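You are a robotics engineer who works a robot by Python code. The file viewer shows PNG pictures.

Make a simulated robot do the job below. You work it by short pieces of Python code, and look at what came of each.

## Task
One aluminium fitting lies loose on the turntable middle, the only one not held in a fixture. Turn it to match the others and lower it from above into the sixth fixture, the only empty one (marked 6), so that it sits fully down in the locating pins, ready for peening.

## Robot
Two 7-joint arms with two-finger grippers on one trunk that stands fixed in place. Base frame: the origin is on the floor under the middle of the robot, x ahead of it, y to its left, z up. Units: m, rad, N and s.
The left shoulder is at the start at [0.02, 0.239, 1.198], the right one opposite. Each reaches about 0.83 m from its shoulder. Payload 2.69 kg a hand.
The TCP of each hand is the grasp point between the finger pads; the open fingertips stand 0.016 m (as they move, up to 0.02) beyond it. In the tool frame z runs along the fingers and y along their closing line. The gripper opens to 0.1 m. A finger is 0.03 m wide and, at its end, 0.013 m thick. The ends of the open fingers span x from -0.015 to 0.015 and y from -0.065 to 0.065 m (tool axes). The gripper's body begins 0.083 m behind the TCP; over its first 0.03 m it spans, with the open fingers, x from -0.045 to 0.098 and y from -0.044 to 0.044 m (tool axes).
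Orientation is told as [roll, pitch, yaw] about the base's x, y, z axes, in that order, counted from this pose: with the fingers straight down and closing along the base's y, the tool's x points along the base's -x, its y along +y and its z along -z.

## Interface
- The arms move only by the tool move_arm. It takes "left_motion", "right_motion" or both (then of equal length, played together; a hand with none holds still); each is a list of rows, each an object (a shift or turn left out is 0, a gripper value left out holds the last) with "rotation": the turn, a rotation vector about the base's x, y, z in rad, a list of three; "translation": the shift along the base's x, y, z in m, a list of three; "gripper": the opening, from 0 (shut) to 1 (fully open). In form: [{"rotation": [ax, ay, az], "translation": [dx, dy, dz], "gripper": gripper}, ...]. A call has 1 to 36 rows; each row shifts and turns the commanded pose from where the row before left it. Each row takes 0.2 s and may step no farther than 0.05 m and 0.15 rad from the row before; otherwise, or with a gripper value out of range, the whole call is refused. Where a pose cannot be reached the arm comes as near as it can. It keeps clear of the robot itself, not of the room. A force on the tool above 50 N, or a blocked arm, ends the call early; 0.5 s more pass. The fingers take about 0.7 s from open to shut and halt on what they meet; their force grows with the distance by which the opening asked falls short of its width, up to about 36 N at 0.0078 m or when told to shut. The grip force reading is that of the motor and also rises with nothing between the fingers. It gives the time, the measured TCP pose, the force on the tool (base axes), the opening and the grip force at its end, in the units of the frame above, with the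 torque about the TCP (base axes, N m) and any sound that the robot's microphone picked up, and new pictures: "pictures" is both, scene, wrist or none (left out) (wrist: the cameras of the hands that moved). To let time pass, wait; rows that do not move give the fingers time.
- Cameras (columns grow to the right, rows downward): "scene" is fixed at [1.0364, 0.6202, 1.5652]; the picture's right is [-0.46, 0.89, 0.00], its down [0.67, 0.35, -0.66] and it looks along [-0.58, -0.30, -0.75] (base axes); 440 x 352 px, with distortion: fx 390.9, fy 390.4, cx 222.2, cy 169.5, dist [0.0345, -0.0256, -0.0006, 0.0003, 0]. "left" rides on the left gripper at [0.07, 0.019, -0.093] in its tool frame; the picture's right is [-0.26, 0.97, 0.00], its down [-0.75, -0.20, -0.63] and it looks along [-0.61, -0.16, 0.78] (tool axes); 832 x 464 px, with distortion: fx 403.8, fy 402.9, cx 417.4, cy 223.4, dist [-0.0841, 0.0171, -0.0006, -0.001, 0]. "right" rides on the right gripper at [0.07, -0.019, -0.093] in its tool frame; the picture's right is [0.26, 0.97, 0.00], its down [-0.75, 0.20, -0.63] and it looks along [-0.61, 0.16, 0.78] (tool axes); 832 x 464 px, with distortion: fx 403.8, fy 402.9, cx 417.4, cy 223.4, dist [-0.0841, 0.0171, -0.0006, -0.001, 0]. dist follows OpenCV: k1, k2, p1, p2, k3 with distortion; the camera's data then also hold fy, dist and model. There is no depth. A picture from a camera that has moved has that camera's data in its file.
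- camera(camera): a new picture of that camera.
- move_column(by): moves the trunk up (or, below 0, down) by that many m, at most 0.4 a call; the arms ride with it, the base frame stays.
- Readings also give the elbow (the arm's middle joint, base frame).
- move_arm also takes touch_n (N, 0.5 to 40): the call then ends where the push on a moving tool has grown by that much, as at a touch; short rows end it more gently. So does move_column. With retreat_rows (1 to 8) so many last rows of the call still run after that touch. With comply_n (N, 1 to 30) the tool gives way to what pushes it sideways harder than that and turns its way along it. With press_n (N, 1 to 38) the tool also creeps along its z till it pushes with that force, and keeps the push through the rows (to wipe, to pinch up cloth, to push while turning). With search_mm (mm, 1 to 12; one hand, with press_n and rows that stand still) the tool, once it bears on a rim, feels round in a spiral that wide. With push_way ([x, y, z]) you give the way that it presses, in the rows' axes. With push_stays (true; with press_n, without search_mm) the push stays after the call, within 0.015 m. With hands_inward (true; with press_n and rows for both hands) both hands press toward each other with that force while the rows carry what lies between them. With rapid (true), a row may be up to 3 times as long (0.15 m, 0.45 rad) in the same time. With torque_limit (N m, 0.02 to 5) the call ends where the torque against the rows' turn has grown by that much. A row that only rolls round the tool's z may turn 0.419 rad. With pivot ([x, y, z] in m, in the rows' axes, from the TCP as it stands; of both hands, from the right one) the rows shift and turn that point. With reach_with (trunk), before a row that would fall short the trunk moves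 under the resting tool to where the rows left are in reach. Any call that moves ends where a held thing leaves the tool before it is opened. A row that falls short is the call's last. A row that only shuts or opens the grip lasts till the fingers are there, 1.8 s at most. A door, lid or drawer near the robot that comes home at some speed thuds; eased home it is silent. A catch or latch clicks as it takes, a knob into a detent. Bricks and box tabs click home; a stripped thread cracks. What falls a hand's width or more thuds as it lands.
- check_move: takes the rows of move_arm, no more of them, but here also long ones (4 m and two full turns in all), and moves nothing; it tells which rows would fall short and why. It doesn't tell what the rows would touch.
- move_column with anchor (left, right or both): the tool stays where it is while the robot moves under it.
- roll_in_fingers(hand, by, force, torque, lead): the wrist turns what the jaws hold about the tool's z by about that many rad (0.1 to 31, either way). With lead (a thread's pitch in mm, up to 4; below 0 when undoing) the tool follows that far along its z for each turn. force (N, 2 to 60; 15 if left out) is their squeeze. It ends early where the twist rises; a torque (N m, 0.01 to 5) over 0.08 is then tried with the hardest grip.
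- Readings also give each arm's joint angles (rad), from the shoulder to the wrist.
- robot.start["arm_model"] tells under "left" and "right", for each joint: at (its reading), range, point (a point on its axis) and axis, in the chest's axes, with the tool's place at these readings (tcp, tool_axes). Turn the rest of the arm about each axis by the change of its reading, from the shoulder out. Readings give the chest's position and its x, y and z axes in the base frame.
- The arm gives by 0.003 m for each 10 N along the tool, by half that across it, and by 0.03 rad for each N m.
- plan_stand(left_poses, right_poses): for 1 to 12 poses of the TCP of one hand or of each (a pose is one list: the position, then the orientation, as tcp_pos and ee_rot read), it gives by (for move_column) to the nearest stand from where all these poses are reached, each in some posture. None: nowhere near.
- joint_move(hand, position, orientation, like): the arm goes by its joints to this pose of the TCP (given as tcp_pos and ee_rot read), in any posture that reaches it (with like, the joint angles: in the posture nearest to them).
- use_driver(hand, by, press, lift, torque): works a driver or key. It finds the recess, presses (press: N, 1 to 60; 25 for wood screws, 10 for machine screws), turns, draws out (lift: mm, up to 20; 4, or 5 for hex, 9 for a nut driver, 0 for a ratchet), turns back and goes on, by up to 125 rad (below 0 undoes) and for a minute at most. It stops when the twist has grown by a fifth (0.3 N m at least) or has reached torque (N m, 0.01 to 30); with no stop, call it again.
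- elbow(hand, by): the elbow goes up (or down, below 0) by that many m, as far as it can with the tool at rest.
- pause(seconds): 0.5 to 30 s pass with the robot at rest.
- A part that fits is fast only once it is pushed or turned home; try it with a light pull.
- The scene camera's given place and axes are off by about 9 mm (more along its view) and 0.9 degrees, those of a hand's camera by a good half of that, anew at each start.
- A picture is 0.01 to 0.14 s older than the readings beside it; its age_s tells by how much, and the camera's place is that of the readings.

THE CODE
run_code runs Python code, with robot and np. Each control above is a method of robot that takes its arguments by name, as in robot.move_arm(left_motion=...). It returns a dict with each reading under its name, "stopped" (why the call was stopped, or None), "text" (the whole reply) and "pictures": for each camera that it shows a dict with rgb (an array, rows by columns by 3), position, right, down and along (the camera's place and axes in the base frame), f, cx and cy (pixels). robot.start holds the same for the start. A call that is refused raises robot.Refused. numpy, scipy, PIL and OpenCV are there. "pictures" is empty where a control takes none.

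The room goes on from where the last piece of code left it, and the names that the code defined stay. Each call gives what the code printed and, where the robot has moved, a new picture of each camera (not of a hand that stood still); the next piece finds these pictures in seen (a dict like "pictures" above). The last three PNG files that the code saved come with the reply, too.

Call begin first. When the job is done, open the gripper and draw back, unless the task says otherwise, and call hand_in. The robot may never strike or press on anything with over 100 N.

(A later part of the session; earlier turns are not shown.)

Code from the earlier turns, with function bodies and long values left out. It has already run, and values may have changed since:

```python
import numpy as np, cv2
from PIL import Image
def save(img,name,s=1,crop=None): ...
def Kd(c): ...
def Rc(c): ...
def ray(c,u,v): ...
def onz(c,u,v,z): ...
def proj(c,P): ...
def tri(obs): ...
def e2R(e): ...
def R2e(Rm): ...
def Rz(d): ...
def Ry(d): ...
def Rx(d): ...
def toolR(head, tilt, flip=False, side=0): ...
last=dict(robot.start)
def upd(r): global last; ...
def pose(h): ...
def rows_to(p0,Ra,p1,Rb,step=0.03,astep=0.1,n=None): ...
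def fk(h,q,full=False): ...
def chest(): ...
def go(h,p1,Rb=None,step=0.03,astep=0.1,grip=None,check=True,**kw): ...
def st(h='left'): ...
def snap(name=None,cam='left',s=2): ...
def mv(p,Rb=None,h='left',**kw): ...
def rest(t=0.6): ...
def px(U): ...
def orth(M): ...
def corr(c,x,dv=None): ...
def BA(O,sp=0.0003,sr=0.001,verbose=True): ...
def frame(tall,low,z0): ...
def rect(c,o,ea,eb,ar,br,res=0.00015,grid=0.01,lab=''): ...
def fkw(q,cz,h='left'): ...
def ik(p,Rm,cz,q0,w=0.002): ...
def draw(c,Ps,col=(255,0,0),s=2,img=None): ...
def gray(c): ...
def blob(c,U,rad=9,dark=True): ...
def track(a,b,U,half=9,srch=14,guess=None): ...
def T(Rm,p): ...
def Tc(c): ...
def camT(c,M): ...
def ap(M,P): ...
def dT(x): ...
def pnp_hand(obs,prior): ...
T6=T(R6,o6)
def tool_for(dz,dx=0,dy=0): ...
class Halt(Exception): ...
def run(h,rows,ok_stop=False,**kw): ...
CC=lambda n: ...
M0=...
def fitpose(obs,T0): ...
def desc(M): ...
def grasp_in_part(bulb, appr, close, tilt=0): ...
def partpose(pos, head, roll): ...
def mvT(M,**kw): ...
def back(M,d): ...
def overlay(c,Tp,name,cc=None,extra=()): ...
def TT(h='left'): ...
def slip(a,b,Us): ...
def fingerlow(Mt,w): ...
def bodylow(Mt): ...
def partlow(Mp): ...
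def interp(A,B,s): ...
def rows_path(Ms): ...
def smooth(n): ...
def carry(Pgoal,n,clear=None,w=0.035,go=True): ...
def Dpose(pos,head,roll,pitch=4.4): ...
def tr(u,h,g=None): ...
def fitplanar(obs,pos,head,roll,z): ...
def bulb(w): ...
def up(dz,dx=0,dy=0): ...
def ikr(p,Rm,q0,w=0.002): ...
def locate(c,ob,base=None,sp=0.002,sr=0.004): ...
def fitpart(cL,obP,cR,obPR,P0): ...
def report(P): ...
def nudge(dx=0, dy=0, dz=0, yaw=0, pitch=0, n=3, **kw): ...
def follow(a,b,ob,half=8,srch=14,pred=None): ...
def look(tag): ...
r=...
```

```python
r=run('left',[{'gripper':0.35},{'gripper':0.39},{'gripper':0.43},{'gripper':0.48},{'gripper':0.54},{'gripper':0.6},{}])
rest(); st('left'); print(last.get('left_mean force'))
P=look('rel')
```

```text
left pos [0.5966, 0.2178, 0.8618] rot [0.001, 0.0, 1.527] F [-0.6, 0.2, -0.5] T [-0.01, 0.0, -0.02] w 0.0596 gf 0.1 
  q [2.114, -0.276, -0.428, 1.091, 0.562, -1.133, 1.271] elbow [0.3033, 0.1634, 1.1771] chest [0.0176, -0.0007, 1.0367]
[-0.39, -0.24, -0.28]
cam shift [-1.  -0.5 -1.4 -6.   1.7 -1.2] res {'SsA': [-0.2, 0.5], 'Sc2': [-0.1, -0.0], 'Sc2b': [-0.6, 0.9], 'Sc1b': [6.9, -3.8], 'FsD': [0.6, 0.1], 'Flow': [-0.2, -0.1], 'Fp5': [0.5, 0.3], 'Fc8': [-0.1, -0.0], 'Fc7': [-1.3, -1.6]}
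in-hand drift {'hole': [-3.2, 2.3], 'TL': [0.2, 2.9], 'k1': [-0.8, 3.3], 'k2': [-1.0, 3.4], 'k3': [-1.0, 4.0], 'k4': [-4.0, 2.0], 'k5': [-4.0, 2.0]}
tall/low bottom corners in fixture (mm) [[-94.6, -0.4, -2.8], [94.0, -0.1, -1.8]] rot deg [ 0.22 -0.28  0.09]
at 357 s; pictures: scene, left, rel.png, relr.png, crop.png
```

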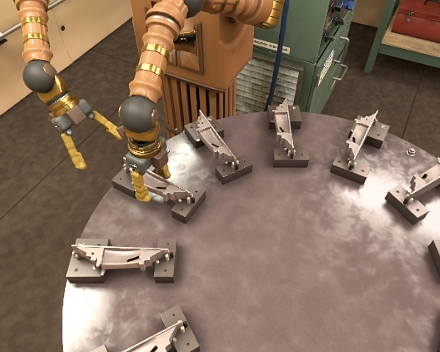

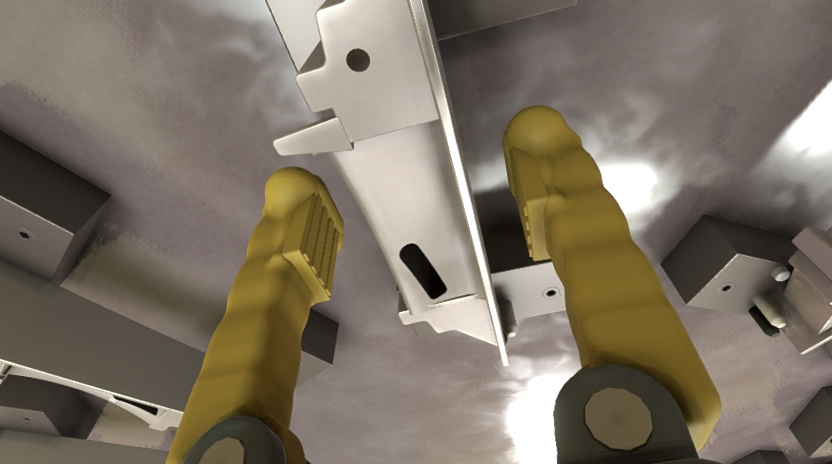

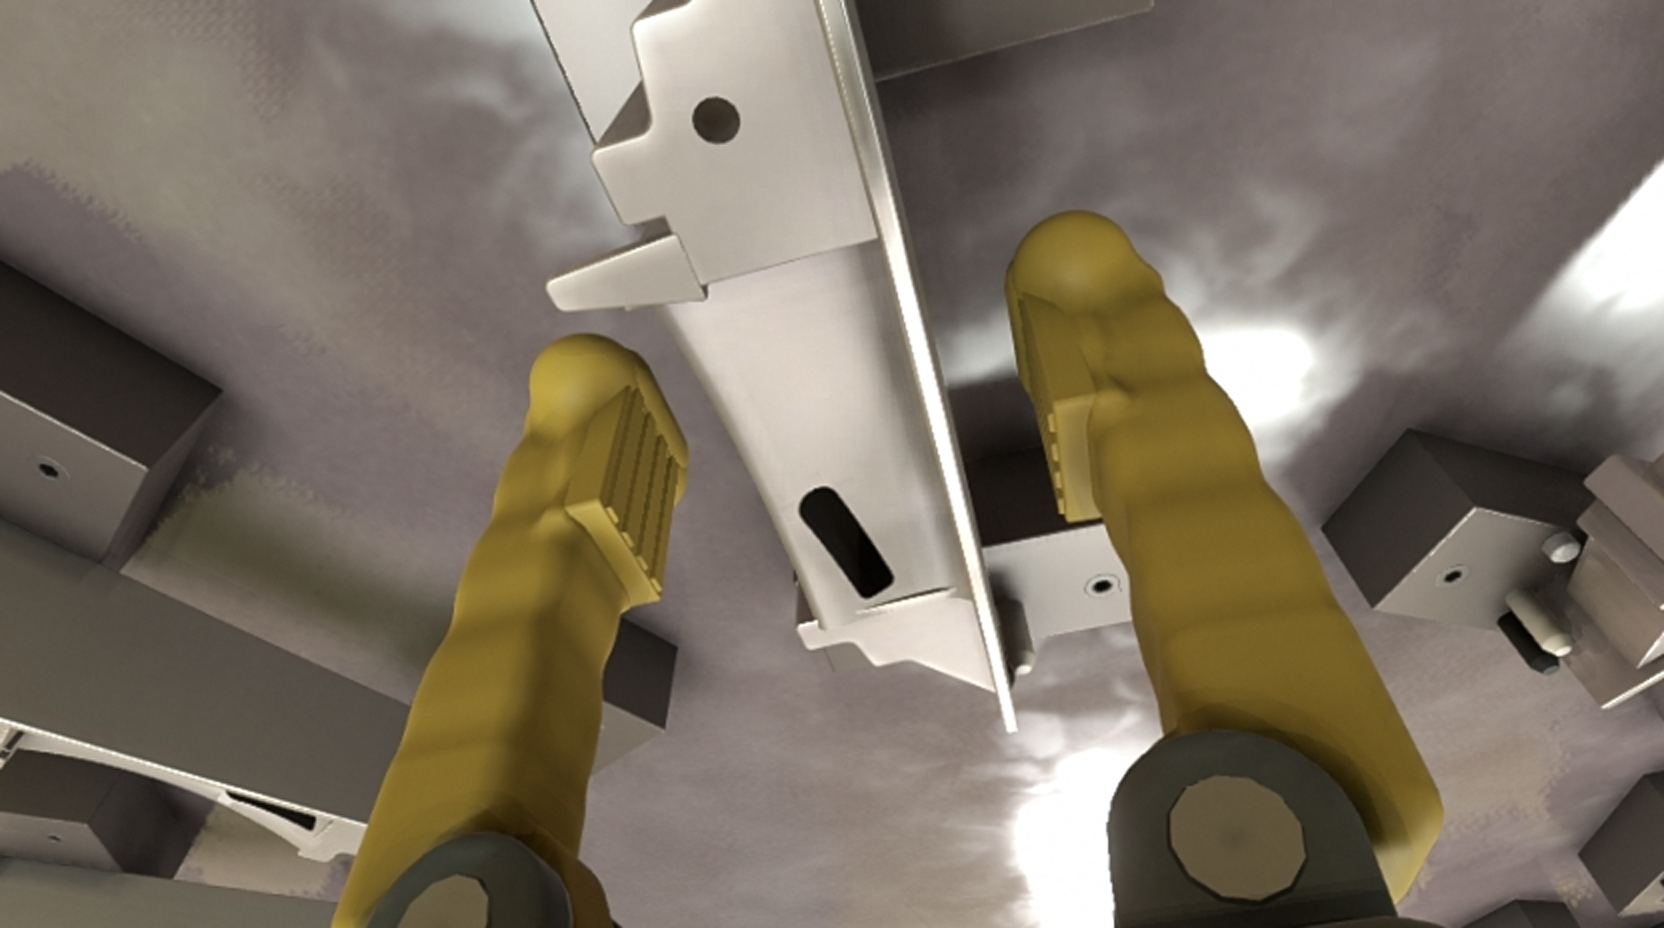

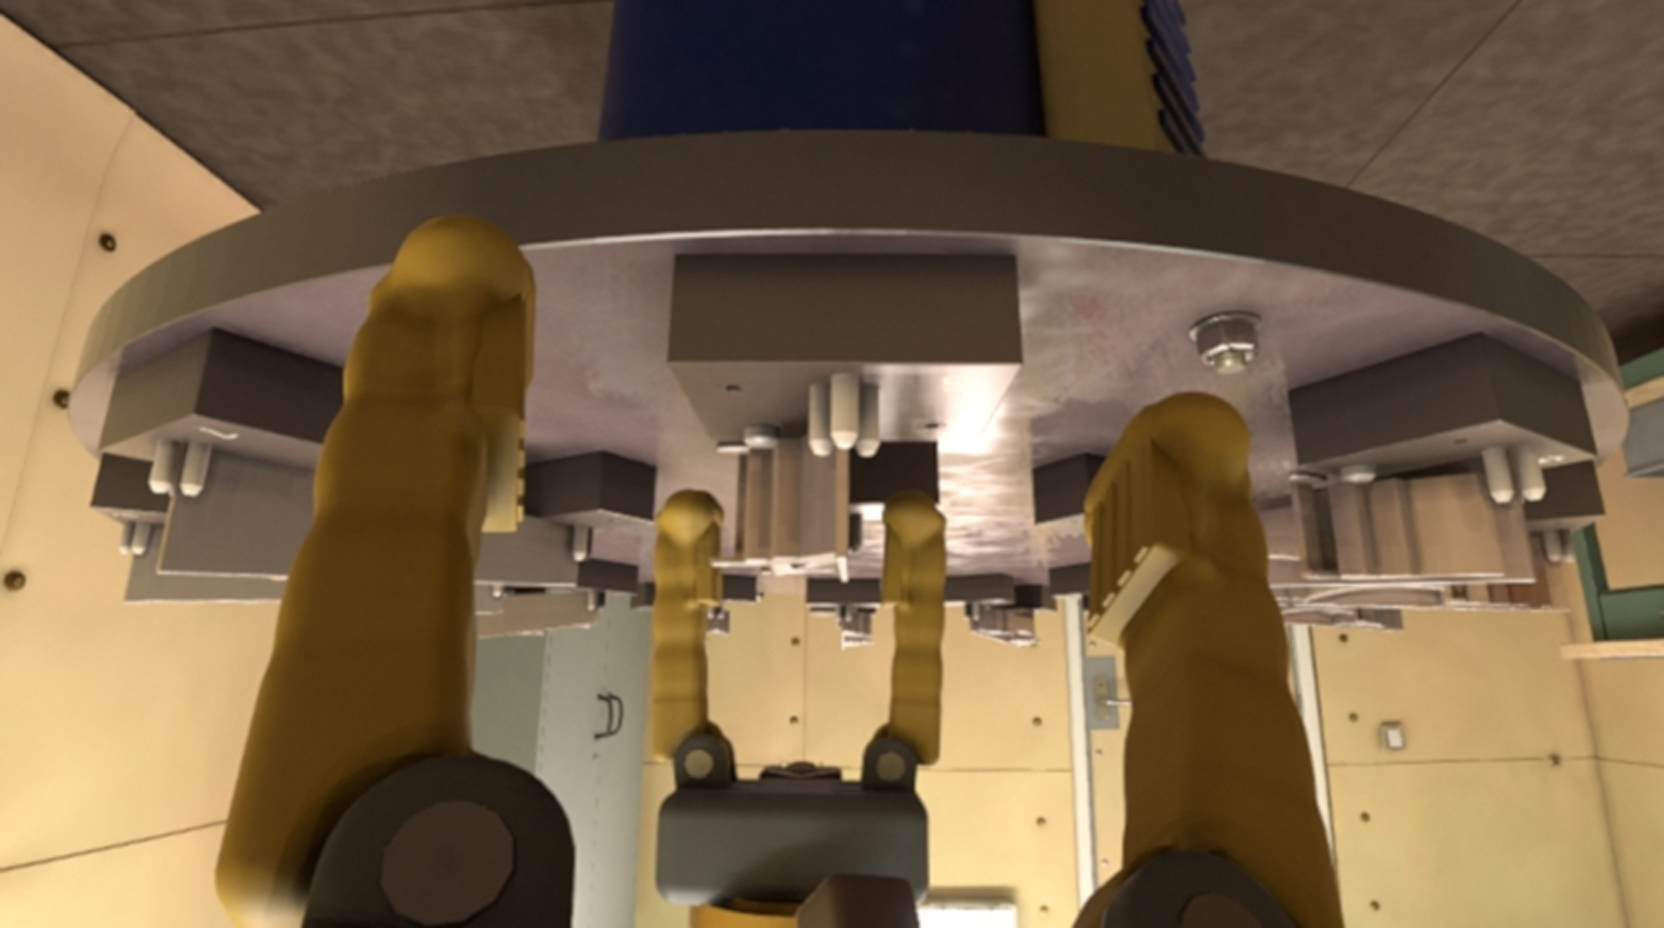

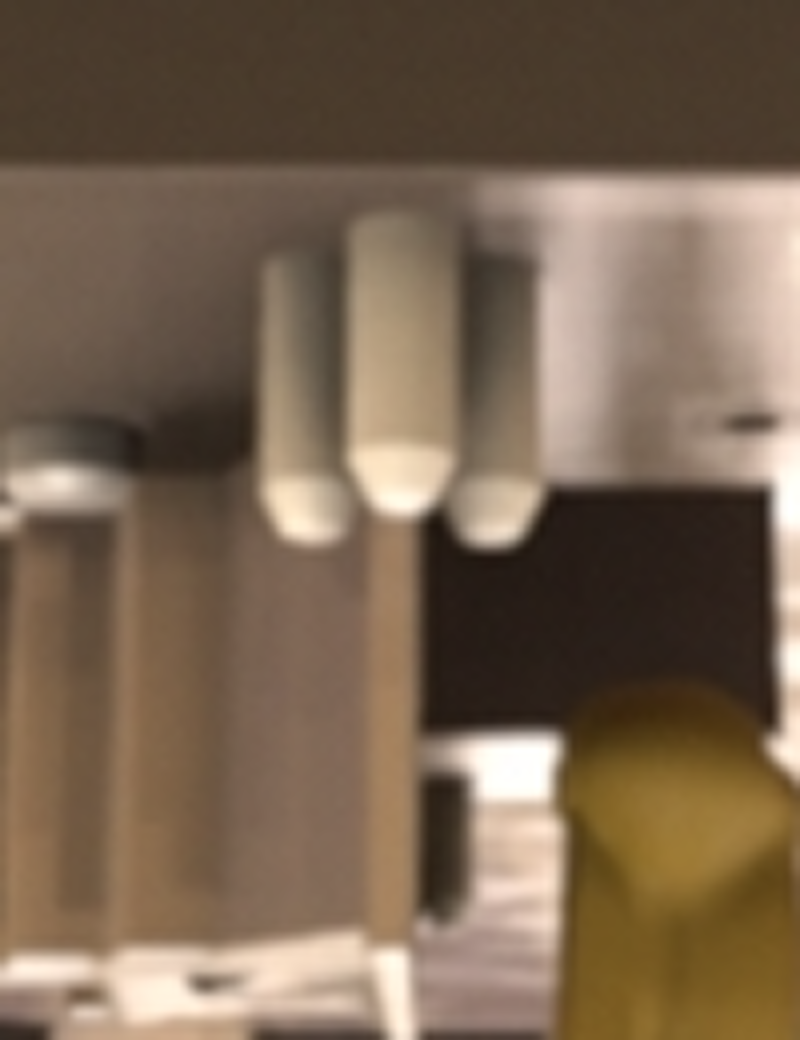

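```python
r=run('left',[{'translation':[0,0,0.005]}]*10,touch_n=4)
r=run('left',[{'translation':[0,0,0.015],'gripper':g} for g in (0.7,0.8,0.9,1.0,1.0)])
rest(); st('left')
c_up=snap('up'); c_upr=snap('upr','right')
print(M0)
```

```text
left pos [0.5971, 0.2177, 0.9857] rot [-0.006, 0.0, 1.525] F [0.1, -0.1, -0.4] T [-0.01, 0.0, -0.02] w 0.1 gf 0.0 
  q [2.262, -0.248, -0.45, 0.941, 0.506, -1.407, 1.325] elbow [0.2799, 0.1737, 1.2187] chest [0.0176, -0.0007, 1.0367]
{'BT': (-0.0943, 0, 0), 'BL': (0.0943, 0, 0), 'TT': (-0.0943, 0, 0.0463), 'TL': (0.0943, 0, 0.0317), 'TTo': (-0.0943, 0.0016, 0.0463), 'TTi': (-0.0943, -0.0016, 0.0463), 'TLo': (0.0943, 0.0016, 0.0317), 'TLi': (0.0943, -0.0016, 0.0317), 'BTo': (-0.0943, 0.0016, 0), 'BTi': (-0.0943, -0.0016, 0), 'BLo': (0.0943, 0.0016, 0), 'BLi': (0.0943, -0.0016, 0), 'hole': array([-0.051 , -0.015 ,  0.0412]), 'k1': array([ 0.0607, -0.0237,  0.0323]), 'k2': array([ 0.0495, -0.0348,  0.0341]), 'k3': array([ 0.0416, -0.0347,  0.0344]), 'k4': array([-0.0515, -0.0297,  0.0416]), 'k5': array([-0.0626, -0.0198,  0.042 ]), 'k6': array([-0.0308, -0.0244,  0.0362]), 'holeU': array([-0.0508, -0.0149,  0.0062]), 'lipT': array([-0.0288, -0.0335,  0.0115]), 'lipL': array([ 0.0403, -0.0299,  0.0119]), 'lugB': array([-0.0363, -0.0418,  0.0006]), 'lugT': array([-0.0361, -0.041 ,  0.0405]), 'wallT': array([-0.0298, -0.0343,  0.0292]), 'llugB': array([ 0.0457, -0.034 ,  0.0076]), 'llugT': array([ 0.0464, -0.0326,  0.038 ]), 'patch': array([ 0.0113, -0.0294,  0.0102]), 'inL': array([ 0.0395, -0.0032,  0.0031])}
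at 361 s; pictures: scene, left, up.png, upr.png
```

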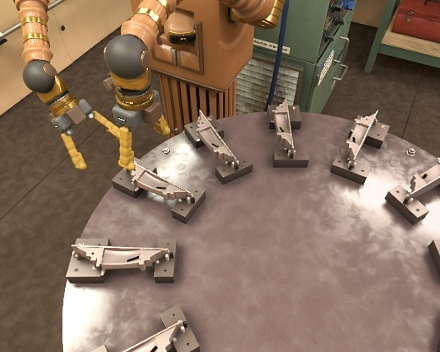

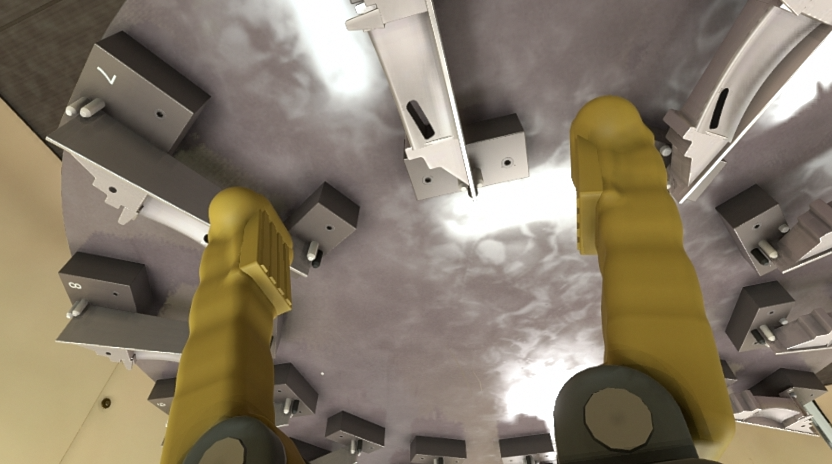

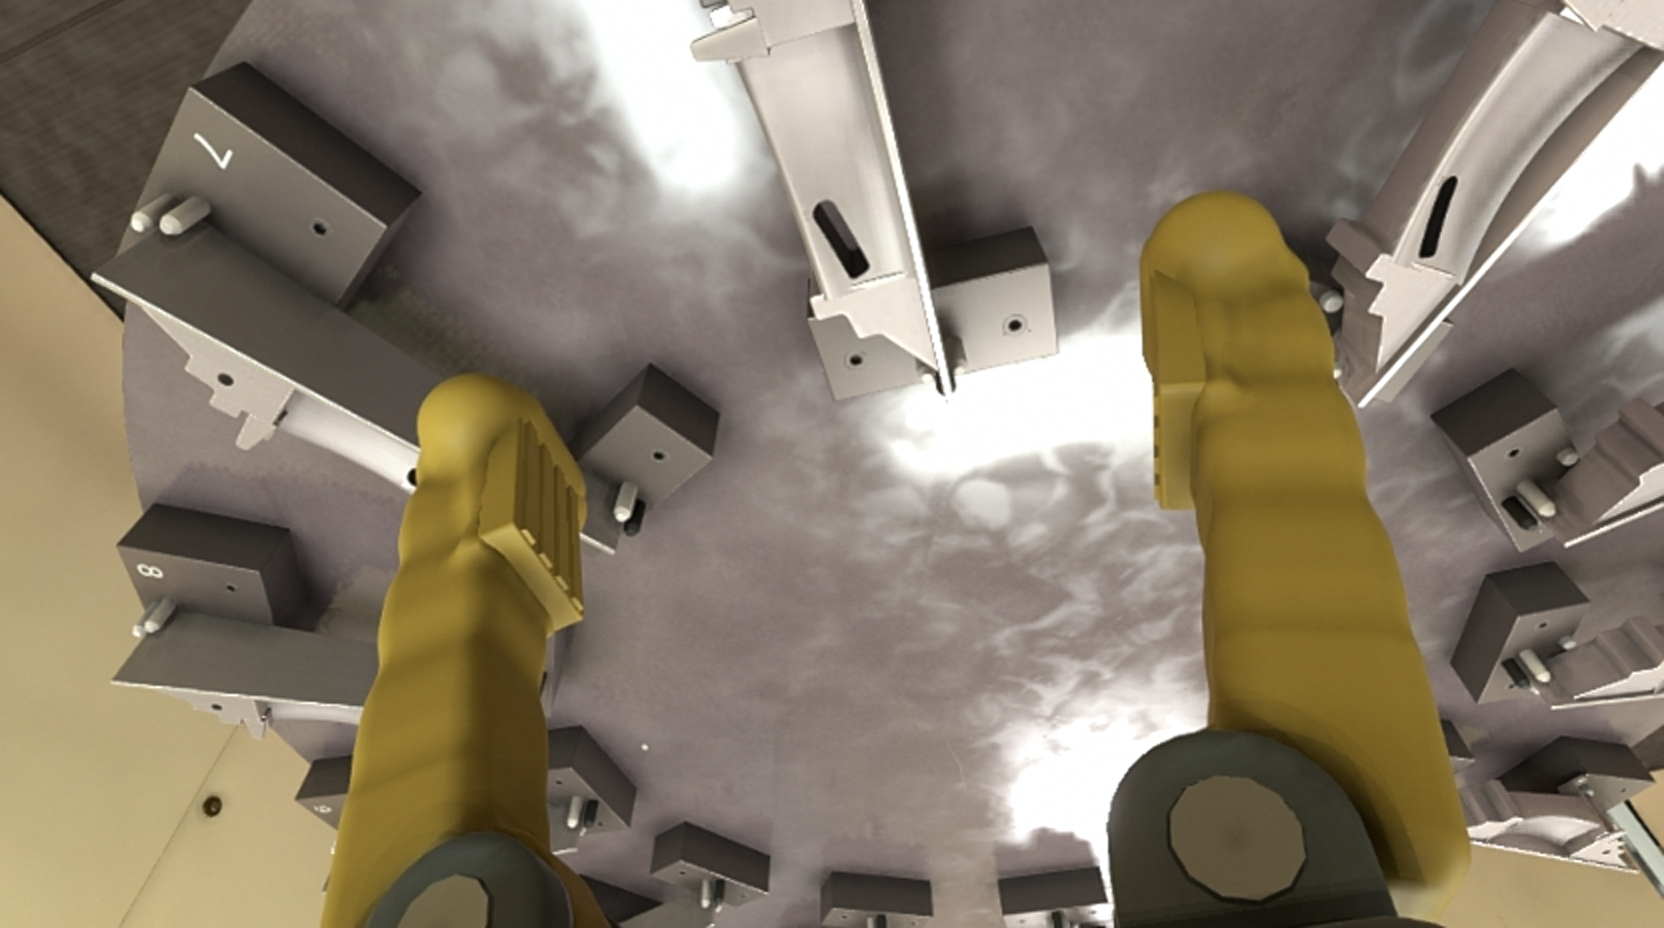

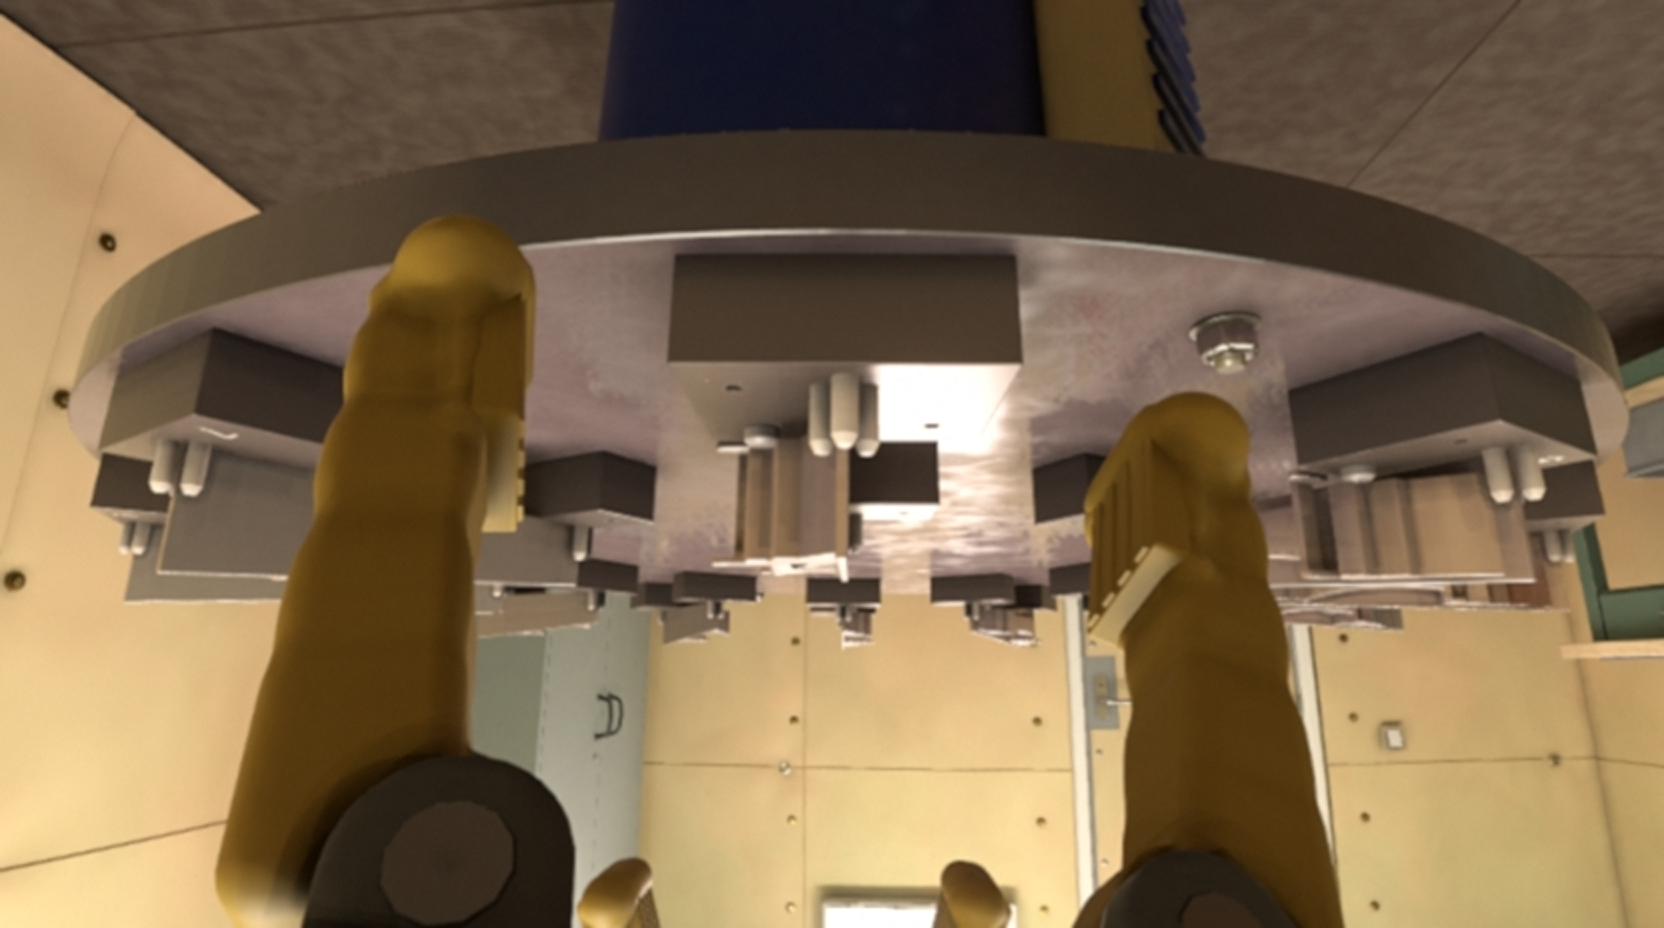

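```python
mv(np.array([0.55,-0.04,0.90]),None,h='right')
mv(np.array([0.46,-0.22,1.02]),None,h='right')
st('right')
p,R=pose('left')
mv(np.array([0.597,0.13,0.985]),None)
rest(); st('left')
c_a=snap('v6'); overlay(c_a,T6,'v6o',extra=('hole','k1','k2','k3','k4','k5'))
```

```text
right pos [0.4609, -0.2193, 1.0199] rot [0.179, -0.605, 1.201] F [0.3, -0.2, 0.2] T [0.0, -0.01, 0.02] w 0.1001 gf 0.1 
  q [2.615, 0.796, 0.562, 1.703, -0.344, -1.096, -0.969] elbow [0.1648, -0.4575, 1.2324] chest [0.0176, -0.0006, 1.0367]
left pos [0.5958, 0.1292, 0.9839] rot [-0.001, -0.003, 1.524] F [-1.2, 0.6, 0.0] T [0.01, 0.01, -0.02] w 0.1 gf 0.0 
  q [2.271, -0.147, 0.138, 0.857, -0.017, -1.386, 1.728] elbow [0.2841, 0.1906, 1.2221] chest [0.0181, 0.0009, 1.0363]
at 368 s; pictures: scene, right, left, v6.png, v6o.png
```

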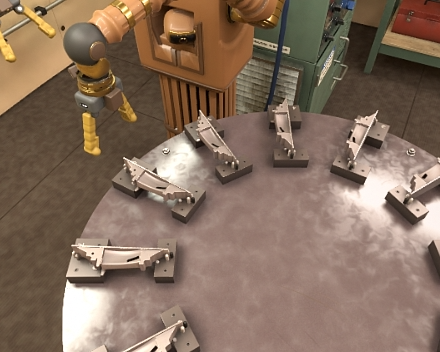

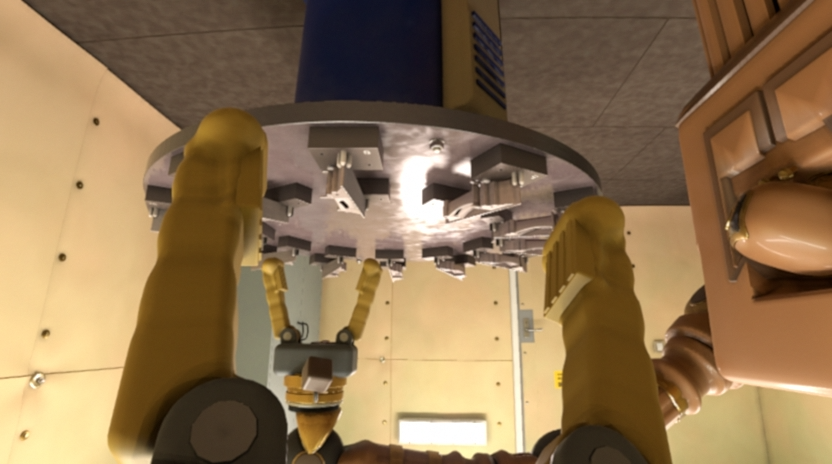

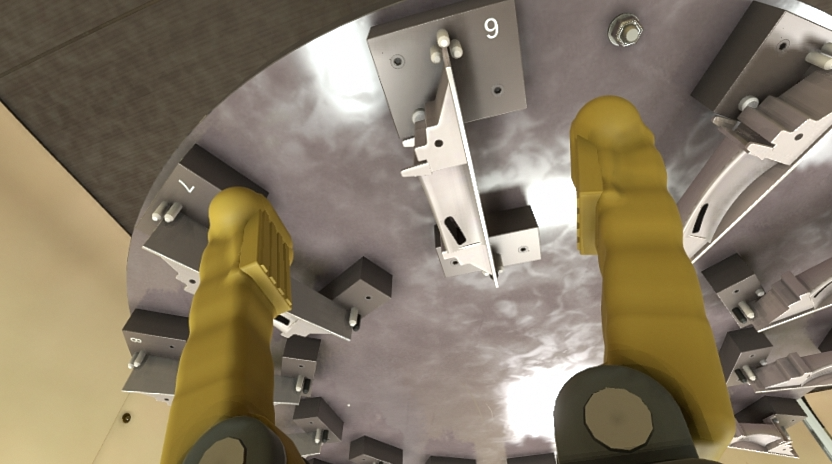

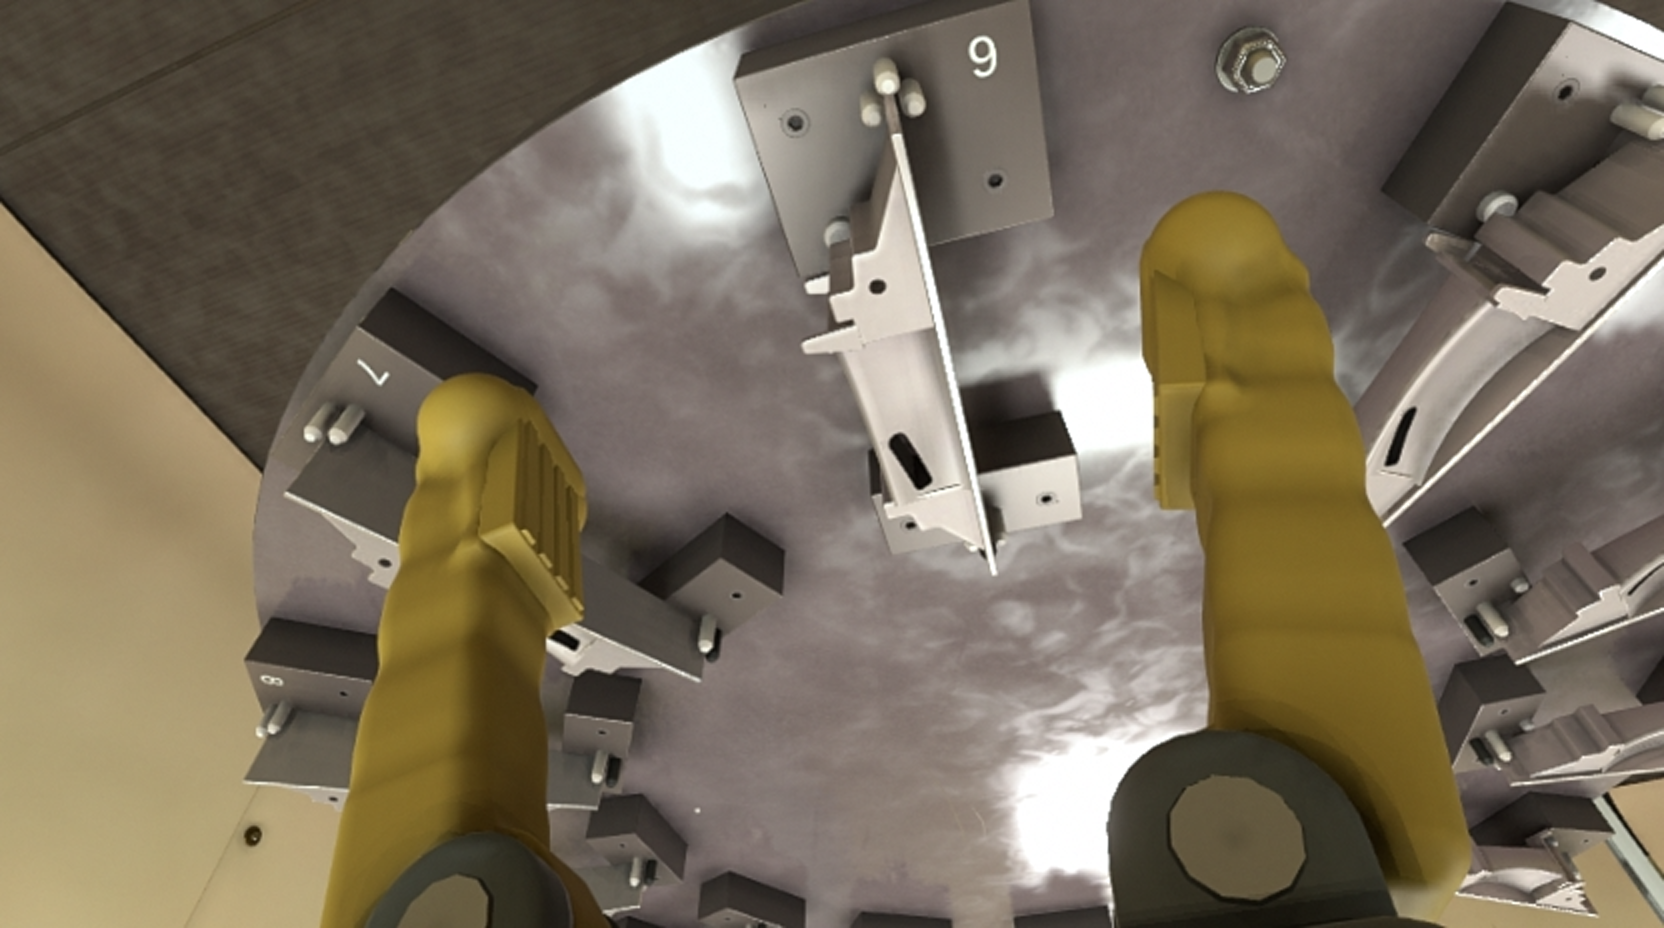

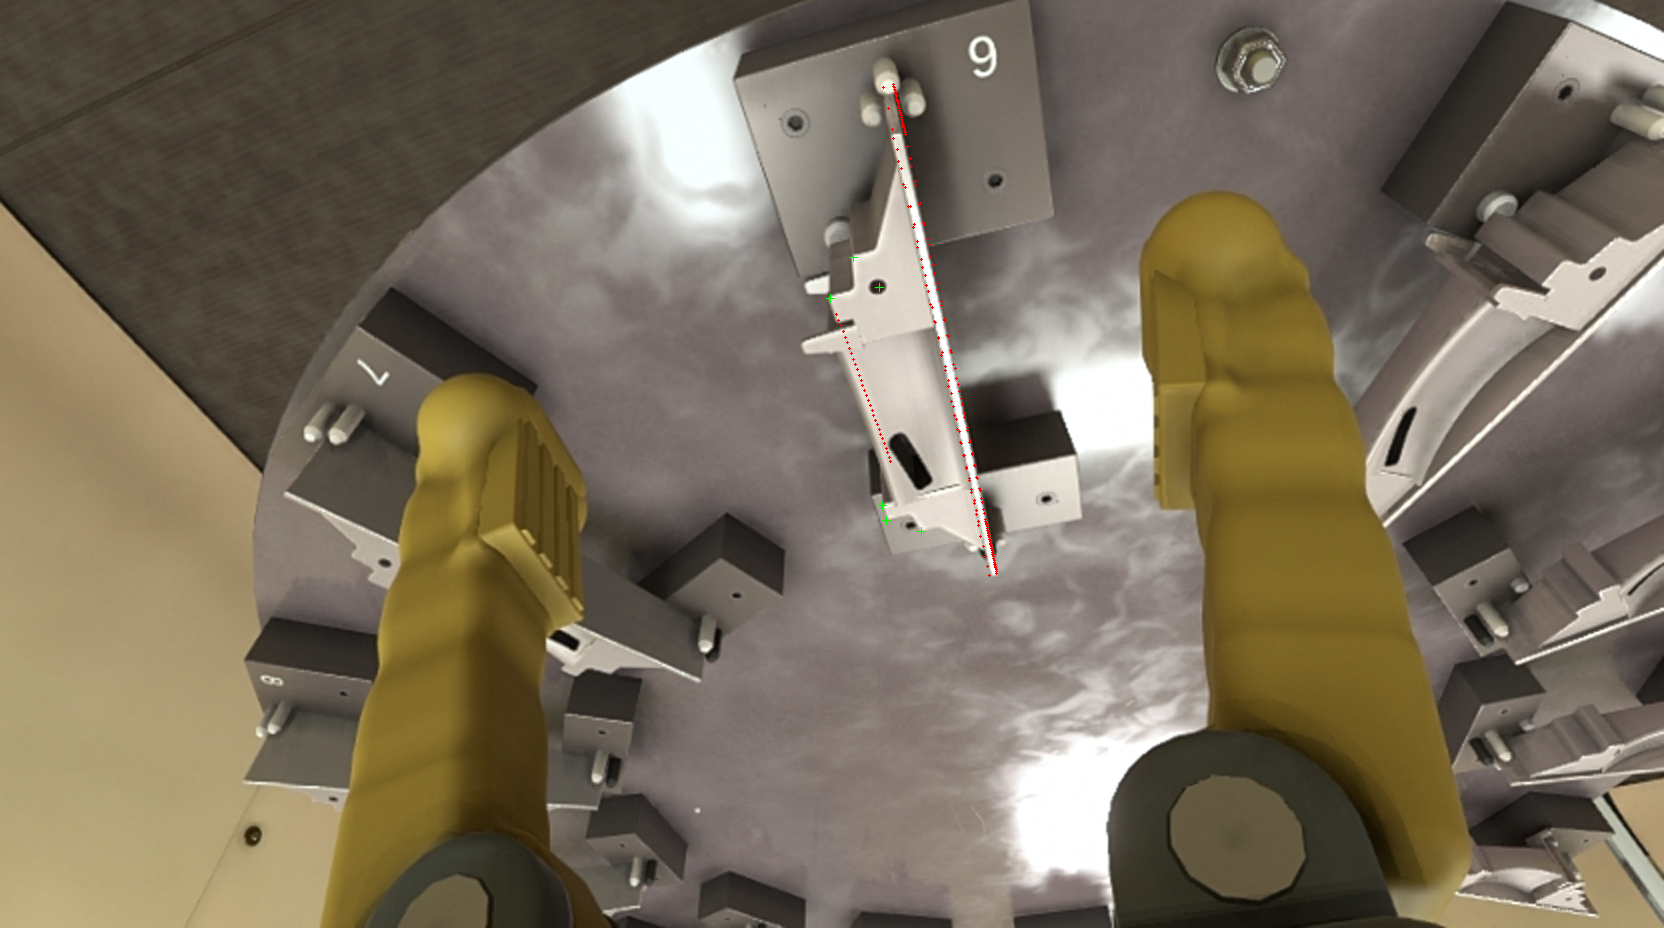

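```python
mv(np.array([0.56,0.19,0.99]),toolR(45,0))
mv(np.array([0.515,0.215,0.965]),toolR(12,0),touch_n=5)
rest(); st('left')
c_b=snap('s6'); overlay(c_b,T6,'s6o',extra=('hole','k1','k2','k3','k4','k5'))
```

```text
left pos [0.5148, 0.215, 0.964] rot [-0.006, 0.003, 0.21] F [-0.2, -0.7, 0.3] T [0.03, 0.03, -0.03] w 0.1 gf 0.1 
  q [2.525, 0.211, 0.326, 1.492, -0.396, -1.112, 0.545] elbow [0.2279, 0.2948, 1.2816] chest [0.0191, 0.0, 1.0386]
at 373 s; pictures: scene, left, s6.png, s6o.png
```

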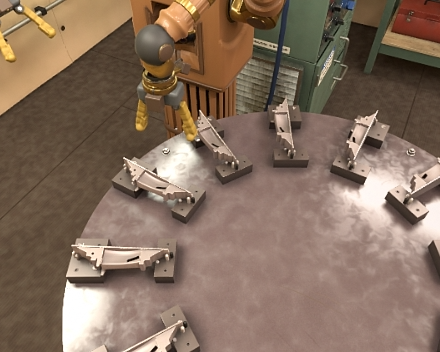

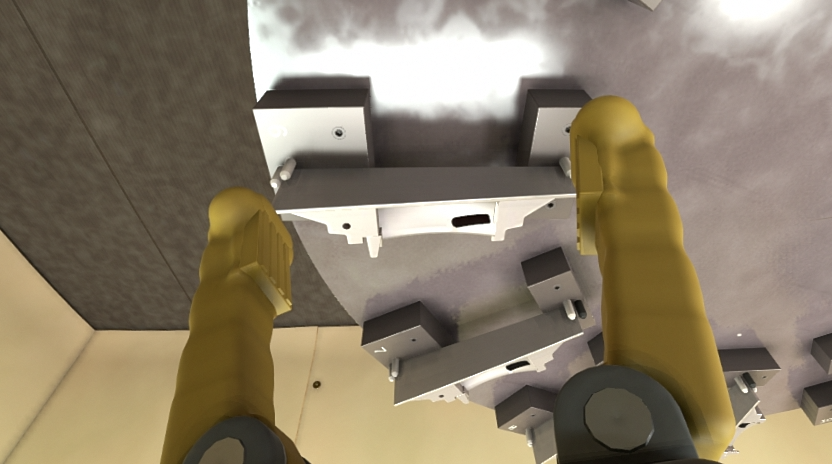

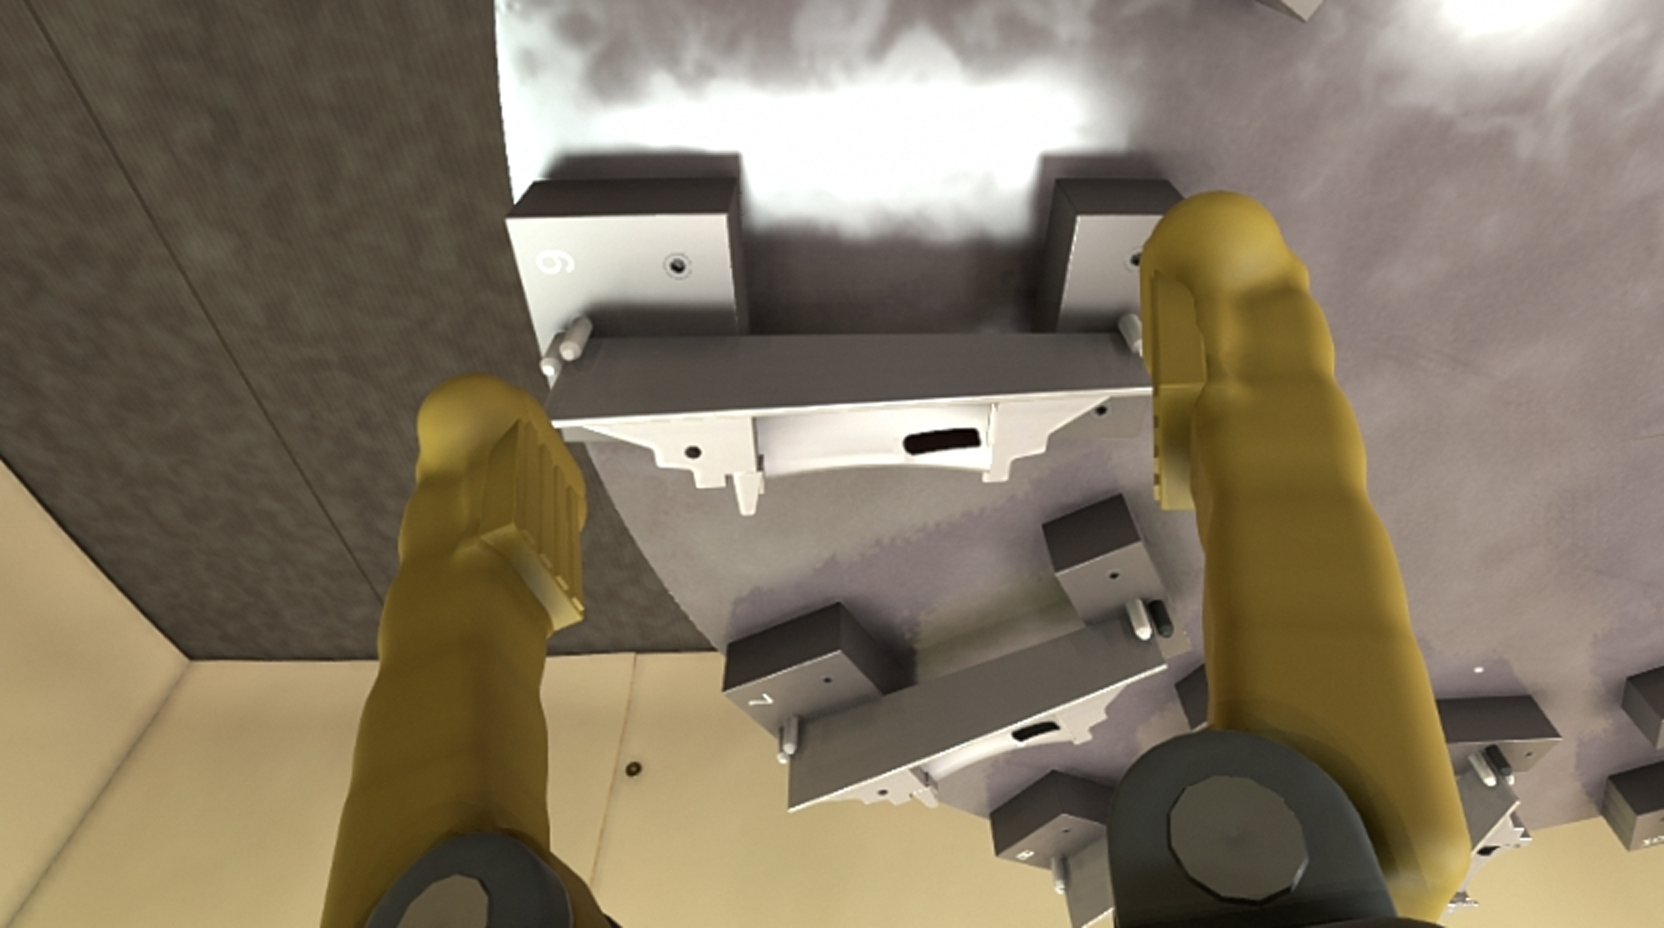

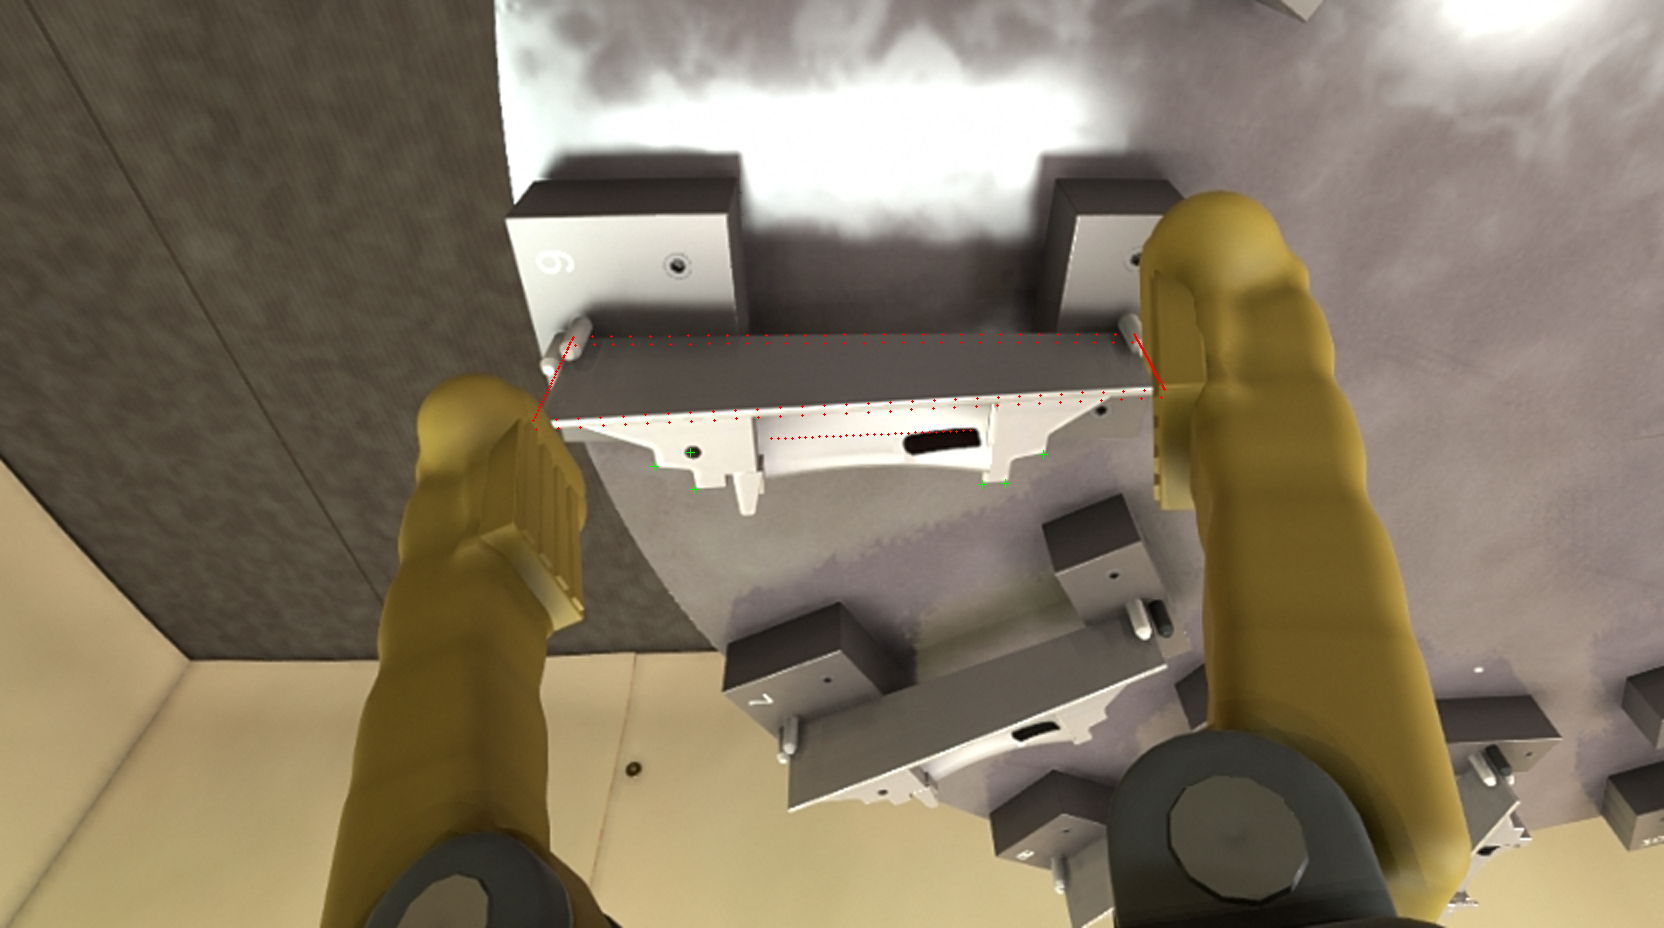

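```python
mv(np.array([0.48,0.215,1.04]),toolR(6,0))
mv(np.array([0.38,0.22,1.07]),toolR(0,0))
rest(1.0); st('left'); st('right')
s1=robot.camera(camera='scene')['pictures']['scene']['rgb']; s0=robot.start['pictures']['scene']['rgb']
both=np.hstack([s0,s1]); Image.fromarray(cv2.resize(both,None,fx=2,fy=2,interpolation=cv2.INTER_CUBIC)).save('cmp.png')
d=np.abs(cv2.GaussianBlur(s0,(3,3),0).astype(int)-cv2.GaussianBlur(s1,(3,3),0).astype(int)).max(2)
Image.fromarray(cv2.resize(np.clip(d*3,0,255).astype(np.uint8),None,fx=2,fy=2)).save('diff.png')
```

```text
left pos [0.3789, 0.2202, 1.0691] rot [-0.004, 0.002, -0.006] F [-0.9, -0.2, 0.0] T [-0.01, 0.02, 0.02] w 0.1 gf 0.1 
  q [2.998, 0.361, 0.38, 1.862, -0.408, -1.285, 0.466] elbow [0.0896, 0.3436, 1.3343] chest [0.0184, 0.0004, 1.0374]
right pos [0.461, -0.2199, 1.02] rot [0.182, -0.604, 1.202] F [0.7, 0.1, 0.6] T [-0.01, 0.01, 0.0] w 0.1001 gf 0.1 
  q [2.613, 0.796, 0.562, 1.7, -0.344, -1.1, -0.969] elbow [0.16, -0.4563, 1.2289] chest [0.0184, 0.0004, 1.0374]
at 377 s; pictures: scene, left, cmp.png, diff.png
```

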